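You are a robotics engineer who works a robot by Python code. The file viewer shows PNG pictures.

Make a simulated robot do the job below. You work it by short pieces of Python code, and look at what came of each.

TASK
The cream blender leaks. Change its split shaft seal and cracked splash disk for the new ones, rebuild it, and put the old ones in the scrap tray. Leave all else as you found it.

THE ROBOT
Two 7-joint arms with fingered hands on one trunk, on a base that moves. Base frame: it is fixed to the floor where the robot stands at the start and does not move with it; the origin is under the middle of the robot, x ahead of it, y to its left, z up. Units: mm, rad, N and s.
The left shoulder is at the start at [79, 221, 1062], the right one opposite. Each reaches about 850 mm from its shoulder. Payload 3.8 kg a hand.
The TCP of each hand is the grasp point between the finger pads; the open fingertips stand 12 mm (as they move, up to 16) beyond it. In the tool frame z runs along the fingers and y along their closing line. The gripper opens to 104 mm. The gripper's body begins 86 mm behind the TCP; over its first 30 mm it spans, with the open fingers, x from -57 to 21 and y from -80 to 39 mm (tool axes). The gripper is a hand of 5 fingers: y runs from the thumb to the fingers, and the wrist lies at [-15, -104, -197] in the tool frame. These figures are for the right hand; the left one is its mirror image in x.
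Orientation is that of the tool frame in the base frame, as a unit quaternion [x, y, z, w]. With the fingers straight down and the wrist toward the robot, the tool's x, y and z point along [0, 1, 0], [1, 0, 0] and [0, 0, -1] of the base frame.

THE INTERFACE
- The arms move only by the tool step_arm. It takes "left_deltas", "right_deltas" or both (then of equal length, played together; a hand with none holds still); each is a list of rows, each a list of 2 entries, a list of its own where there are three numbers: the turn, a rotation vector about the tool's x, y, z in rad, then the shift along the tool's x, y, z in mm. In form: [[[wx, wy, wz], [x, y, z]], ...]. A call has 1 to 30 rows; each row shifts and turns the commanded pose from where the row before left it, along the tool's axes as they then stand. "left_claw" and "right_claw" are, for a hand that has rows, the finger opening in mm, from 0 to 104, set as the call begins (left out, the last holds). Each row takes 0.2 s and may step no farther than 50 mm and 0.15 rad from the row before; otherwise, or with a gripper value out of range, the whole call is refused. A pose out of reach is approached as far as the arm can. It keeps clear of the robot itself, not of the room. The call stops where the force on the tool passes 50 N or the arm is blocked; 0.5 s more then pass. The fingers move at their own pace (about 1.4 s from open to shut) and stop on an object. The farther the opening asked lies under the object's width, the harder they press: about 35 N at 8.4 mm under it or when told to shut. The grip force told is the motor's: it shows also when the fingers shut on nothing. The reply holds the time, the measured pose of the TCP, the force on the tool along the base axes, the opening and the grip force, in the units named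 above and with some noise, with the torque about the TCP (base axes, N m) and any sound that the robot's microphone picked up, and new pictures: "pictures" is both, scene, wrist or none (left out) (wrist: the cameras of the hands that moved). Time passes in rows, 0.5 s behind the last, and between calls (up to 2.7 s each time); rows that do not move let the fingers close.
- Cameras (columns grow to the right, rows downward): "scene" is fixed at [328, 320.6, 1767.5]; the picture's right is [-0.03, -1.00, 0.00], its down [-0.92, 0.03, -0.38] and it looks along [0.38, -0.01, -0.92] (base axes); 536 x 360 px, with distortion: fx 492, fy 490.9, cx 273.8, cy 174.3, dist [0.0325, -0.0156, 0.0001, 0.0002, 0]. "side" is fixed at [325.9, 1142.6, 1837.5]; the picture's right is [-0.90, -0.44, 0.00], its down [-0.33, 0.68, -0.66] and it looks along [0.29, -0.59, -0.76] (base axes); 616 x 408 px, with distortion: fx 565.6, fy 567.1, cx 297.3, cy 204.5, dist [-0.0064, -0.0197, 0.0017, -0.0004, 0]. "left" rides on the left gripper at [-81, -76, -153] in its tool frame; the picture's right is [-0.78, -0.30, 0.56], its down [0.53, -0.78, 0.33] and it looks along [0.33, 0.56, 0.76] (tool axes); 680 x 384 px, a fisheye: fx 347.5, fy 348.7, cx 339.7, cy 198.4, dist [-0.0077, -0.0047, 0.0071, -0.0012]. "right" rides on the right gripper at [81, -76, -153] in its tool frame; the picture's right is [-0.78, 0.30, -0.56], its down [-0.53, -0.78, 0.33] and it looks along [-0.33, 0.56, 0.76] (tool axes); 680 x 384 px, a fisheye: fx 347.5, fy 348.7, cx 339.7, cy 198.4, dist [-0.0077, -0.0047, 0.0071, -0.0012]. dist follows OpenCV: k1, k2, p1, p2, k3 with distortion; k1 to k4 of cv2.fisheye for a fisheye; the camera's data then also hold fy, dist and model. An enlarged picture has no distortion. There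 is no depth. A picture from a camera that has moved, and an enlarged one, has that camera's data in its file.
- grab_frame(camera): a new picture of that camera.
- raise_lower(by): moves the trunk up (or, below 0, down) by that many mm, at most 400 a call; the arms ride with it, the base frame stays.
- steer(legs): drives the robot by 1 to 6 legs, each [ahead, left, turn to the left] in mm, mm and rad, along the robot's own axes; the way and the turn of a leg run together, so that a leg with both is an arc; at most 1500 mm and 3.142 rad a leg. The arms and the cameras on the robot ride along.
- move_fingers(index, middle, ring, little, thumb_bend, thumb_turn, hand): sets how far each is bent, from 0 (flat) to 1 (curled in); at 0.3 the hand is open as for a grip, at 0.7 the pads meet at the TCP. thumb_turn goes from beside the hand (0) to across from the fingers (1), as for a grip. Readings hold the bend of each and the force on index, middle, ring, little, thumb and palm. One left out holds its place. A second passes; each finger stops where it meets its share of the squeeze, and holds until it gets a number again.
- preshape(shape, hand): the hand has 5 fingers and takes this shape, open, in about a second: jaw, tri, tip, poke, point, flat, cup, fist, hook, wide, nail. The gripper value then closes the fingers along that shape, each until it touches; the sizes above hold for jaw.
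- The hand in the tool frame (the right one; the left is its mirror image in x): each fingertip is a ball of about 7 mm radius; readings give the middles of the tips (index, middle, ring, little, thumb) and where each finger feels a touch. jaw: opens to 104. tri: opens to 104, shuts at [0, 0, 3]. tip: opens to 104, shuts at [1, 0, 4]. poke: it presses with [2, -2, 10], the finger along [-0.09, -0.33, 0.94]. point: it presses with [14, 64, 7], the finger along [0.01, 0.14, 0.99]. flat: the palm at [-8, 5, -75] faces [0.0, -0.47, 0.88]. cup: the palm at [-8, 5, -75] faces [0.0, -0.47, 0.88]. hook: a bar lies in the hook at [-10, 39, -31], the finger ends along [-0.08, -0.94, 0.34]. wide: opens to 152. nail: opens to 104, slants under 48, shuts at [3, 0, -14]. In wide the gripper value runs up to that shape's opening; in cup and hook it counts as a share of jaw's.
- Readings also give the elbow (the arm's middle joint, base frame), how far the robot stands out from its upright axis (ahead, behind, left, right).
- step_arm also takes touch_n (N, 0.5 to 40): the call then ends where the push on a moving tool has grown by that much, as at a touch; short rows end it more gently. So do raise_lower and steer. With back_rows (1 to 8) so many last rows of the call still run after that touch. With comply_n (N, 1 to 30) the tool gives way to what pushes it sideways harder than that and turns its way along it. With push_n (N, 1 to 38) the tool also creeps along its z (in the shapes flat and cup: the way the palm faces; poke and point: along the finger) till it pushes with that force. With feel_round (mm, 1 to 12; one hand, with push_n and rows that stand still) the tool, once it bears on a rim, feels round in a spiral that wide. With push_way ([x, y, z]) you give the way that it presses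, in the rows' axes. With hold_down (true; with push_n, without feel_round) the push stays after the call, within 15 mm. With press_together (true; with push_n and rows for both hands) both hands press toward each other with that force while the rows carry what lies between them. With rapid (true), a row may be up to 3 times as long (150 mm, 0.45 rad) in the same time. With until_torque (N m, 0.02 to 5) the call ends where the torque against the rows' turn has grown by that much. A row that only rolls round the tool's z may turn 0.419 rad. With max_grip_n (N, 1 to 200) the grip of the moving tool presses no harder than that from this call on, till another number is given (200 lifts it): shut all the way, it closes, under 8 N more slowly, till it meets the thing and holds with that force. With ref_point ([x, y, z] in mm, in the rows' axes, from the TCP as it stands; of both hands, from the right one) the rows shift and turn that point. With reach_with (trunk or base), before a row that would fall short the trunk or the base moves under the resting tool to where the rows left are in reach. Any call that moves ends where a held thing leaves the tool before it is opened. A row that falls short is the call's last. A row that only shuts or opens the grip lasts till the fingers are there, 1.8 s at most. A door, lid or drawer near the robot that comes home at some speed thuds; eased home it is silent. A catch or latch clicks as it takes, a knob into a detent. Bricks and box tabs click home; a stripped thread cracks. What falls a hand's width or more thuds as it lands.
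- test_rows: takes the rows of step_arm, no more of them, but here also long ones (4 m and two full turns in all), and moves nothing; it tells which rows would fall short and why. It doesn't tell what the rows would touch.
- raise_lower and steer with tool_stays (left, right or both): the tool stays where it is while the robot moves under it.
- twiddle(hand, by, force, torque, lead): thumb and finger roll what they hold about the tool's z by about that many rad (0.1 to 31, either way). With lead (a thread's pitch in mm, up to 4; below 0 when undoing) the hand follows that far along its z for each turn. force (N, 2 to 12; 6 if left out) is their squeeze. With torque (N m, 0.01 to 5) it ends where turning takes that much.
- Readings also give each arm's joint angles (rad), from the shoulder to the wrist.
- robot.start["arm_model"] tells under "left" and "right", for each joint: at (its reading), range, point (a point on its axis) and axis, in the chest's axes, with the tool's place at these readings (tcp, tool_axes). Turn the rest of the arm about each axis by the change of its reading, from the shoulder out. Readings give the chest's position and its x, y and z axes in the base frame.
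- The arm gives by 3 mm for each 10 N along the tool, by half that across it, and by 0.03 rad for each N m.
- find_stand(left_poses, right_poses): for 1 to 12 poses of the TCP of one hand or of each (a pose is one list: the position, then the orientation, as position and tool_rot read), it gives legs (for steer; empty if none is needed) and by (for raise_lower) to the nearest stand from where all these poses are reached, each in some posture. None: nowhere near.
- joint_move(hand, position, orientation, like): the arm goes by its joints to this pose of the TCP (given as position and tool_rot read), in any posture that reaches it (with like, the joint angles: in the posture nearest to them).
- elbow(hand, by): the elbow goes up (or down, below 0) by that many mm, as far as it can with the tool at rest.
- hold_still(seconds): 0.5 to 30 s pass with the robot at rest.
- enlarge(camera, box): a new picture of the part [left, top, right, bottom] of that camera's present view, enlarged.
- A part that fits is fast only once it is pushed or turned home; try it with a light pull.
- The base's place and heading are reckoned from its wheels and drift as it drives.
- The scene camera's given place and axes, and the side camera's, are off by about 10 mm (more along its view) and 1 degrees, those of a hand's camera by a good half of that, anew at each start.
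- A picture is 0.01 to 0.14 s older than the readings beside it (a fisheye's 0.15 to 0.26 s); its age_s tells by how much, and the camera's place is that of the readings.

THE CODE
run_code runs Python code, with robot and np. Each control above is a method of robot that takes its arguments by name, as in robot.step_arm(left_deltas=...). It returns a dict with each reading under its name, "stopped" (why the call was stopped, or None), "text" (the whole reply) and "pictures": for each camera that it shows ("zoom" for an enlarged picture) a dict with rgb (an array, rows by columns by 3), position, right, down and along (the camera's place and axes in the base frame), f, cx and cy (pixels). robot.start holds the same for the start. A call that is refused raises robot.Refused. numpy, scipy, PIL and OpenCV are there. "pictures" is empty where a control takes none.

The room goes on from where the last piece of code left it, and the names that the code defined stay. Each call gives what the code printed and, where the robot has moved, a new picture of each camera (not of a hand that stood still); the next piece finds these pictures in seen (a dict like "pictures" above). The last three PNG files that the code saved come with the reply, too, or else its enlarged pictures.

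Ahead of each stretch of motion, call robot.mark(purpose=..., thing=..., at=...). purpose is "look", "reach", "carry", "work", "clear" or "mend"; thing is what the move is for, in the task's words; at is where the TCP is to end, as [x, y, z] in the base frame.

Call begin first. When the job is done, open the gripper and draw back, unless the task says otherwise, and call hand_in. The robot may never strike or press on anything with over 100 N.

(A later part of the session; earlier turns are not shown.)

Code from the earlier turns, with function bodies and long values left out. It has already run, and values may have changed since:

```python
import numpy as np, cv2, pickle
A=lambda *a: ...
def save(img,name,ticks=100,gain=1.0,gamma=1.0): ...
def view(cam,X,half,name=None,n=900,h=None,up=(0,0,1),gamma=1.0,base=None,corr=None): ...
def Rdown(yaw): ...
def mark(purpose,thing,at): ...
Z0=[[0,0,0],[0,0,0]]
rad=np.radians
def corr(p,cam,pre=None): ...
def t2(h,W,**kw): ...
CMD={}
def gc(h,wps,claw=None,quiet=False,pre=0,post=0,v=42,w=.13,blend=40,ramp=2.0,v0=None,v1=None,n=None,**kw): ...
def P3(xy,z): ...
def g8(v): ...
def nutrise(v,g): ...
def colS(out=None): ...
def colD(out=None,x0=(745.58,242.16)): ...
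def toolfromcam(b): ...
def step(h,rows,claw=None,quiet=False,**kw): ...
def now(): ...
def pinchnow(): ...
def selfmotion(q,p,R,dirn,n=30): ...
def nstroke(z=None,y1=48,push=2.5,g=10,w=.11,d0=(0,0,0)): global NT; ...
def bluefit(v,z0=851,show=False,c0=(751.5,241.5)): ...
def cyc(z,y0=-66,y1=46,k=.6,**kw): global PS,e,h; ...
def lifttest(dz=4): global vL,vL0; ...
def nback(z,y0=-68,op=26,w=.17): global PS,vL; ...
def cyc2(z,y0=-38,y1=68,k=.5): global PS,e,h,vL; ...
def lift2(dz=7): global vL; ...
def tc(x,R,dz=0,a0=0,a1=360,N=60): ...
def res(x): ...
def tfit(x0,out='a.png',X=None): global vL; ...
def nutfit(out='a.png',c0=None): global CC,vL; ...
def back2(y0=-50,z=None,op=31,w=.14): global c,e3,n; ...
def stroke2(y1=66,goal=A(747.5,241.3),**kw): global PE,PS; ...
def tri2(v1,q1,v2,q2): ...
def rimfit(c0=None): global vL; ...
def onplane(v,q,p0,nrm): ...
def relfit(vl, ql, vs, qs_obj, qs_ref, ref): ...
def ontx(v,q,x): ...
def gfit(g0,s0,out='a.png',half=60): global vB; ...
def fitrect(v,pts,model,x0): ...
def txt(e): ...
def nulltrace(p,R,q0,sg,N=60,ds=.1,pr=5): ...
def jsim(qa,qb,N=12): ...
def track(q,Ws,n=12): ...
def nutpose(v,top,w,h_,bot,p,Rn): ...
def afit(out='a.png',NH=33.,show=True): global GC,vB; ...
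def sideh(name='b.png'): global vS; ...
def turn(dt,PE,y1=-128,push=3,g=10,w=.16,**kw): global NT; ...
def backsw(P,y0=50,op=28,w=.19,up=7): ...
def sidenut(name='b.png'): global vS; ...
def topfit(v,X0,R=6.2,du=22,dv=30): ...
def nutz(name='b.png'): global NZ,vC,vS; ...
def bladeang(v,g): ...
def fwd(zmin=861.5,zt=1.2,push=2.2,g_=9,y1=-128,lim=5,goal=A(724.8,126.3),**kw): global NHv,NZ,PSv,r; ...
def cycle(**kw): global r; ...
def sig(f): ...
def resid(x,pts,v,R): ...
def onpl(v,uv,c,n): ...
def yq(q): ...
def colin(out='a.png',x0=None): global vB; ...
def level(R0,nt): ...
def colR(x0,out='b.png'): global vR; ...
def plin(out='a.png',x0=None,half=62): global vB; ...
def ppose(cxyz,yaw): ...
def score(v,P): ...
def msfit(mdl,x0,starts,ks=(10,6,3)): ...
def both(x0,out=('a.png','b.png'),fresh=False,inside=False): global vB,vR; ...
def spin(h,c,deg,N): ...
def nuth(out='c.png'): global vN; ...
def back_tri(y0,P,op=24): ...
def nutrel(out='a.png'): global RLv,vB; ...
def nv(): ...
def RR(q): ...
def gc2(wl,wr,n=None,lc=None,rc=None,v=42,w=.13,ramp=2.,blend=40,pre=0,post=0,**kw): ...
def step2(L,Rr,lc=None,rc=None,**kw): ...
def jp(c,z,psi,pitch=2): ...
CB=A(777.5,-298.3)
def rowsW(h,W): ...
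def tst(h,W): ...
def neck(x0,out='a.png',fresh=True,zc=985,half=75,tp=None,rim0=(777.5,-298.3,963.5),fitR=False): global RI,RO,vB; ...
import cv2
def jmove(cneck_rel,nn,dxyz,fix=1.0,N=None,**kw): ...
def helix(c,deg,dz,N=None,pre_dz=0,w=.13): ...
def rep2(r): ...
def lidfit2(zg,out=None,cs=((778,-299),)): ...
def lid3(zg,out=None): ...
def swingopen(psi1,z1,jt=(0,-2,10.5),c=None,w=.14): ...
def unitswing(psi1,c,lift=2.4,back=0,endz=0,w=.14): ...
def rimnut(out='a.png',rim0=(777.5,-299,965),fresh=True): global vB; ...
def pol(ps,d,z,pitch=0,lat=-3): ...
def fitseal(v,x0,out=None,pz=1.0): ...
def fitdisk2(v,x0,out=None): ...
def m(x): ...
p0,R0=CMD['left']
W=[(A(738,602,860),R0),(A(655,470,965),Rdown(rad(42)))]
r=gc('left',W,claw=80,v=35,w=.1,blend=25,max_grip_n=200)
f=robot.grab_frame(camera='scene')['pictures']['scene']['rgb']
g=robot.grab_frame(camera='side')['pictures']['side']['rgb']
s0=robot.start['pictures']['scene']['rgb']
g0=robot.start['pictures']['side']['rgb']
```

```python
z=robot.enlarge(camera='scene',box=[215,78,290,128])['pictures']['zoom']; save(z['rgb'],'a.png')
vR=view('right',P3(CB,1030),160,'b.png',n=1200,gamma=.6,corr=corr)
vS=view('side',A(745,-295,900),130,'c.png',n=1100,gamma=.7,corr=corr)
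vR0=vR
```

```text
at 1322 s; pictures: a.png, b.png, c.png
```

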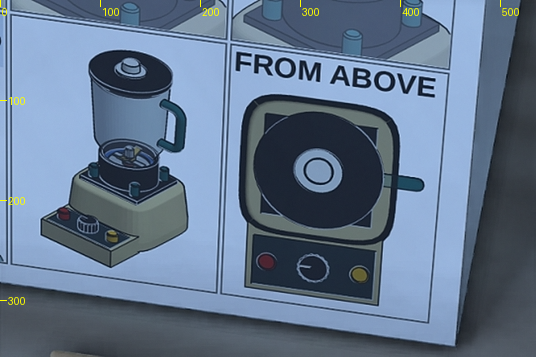

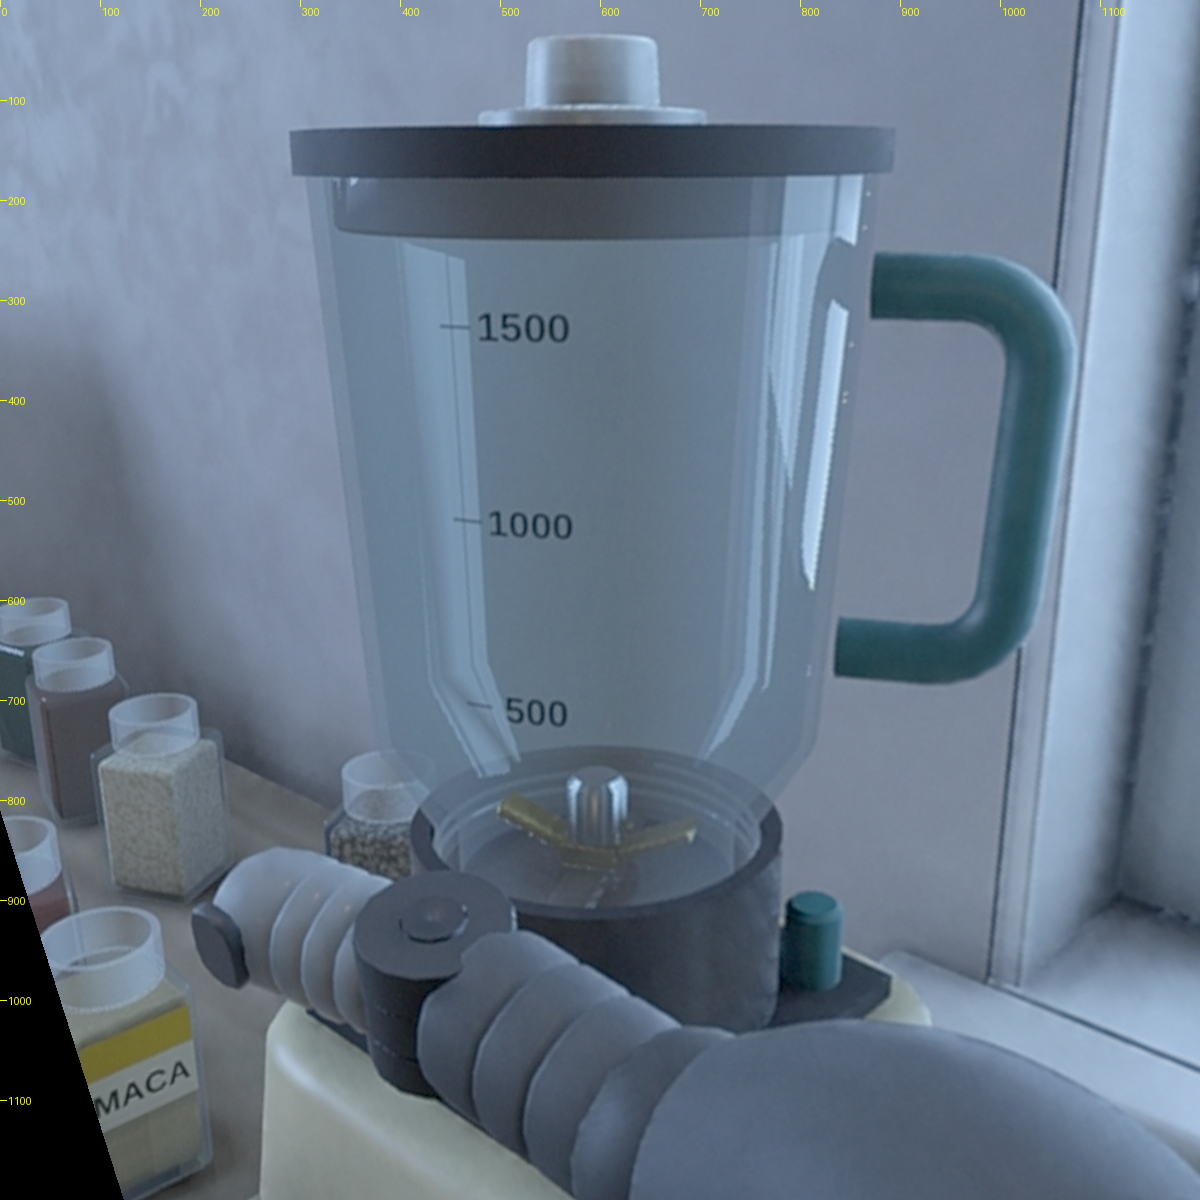

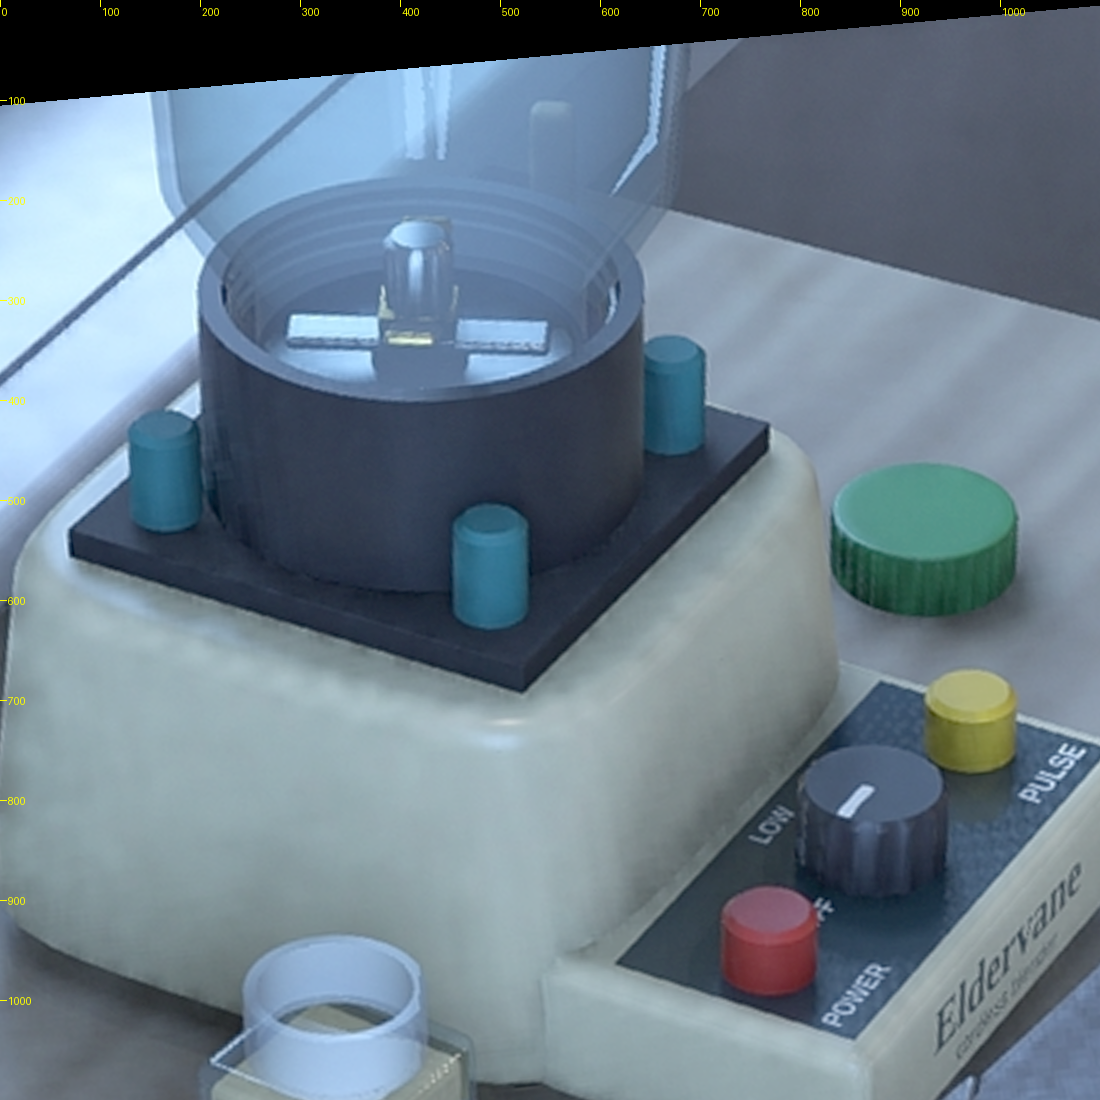

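Request:
hand_in()

```text
Handed in.
```

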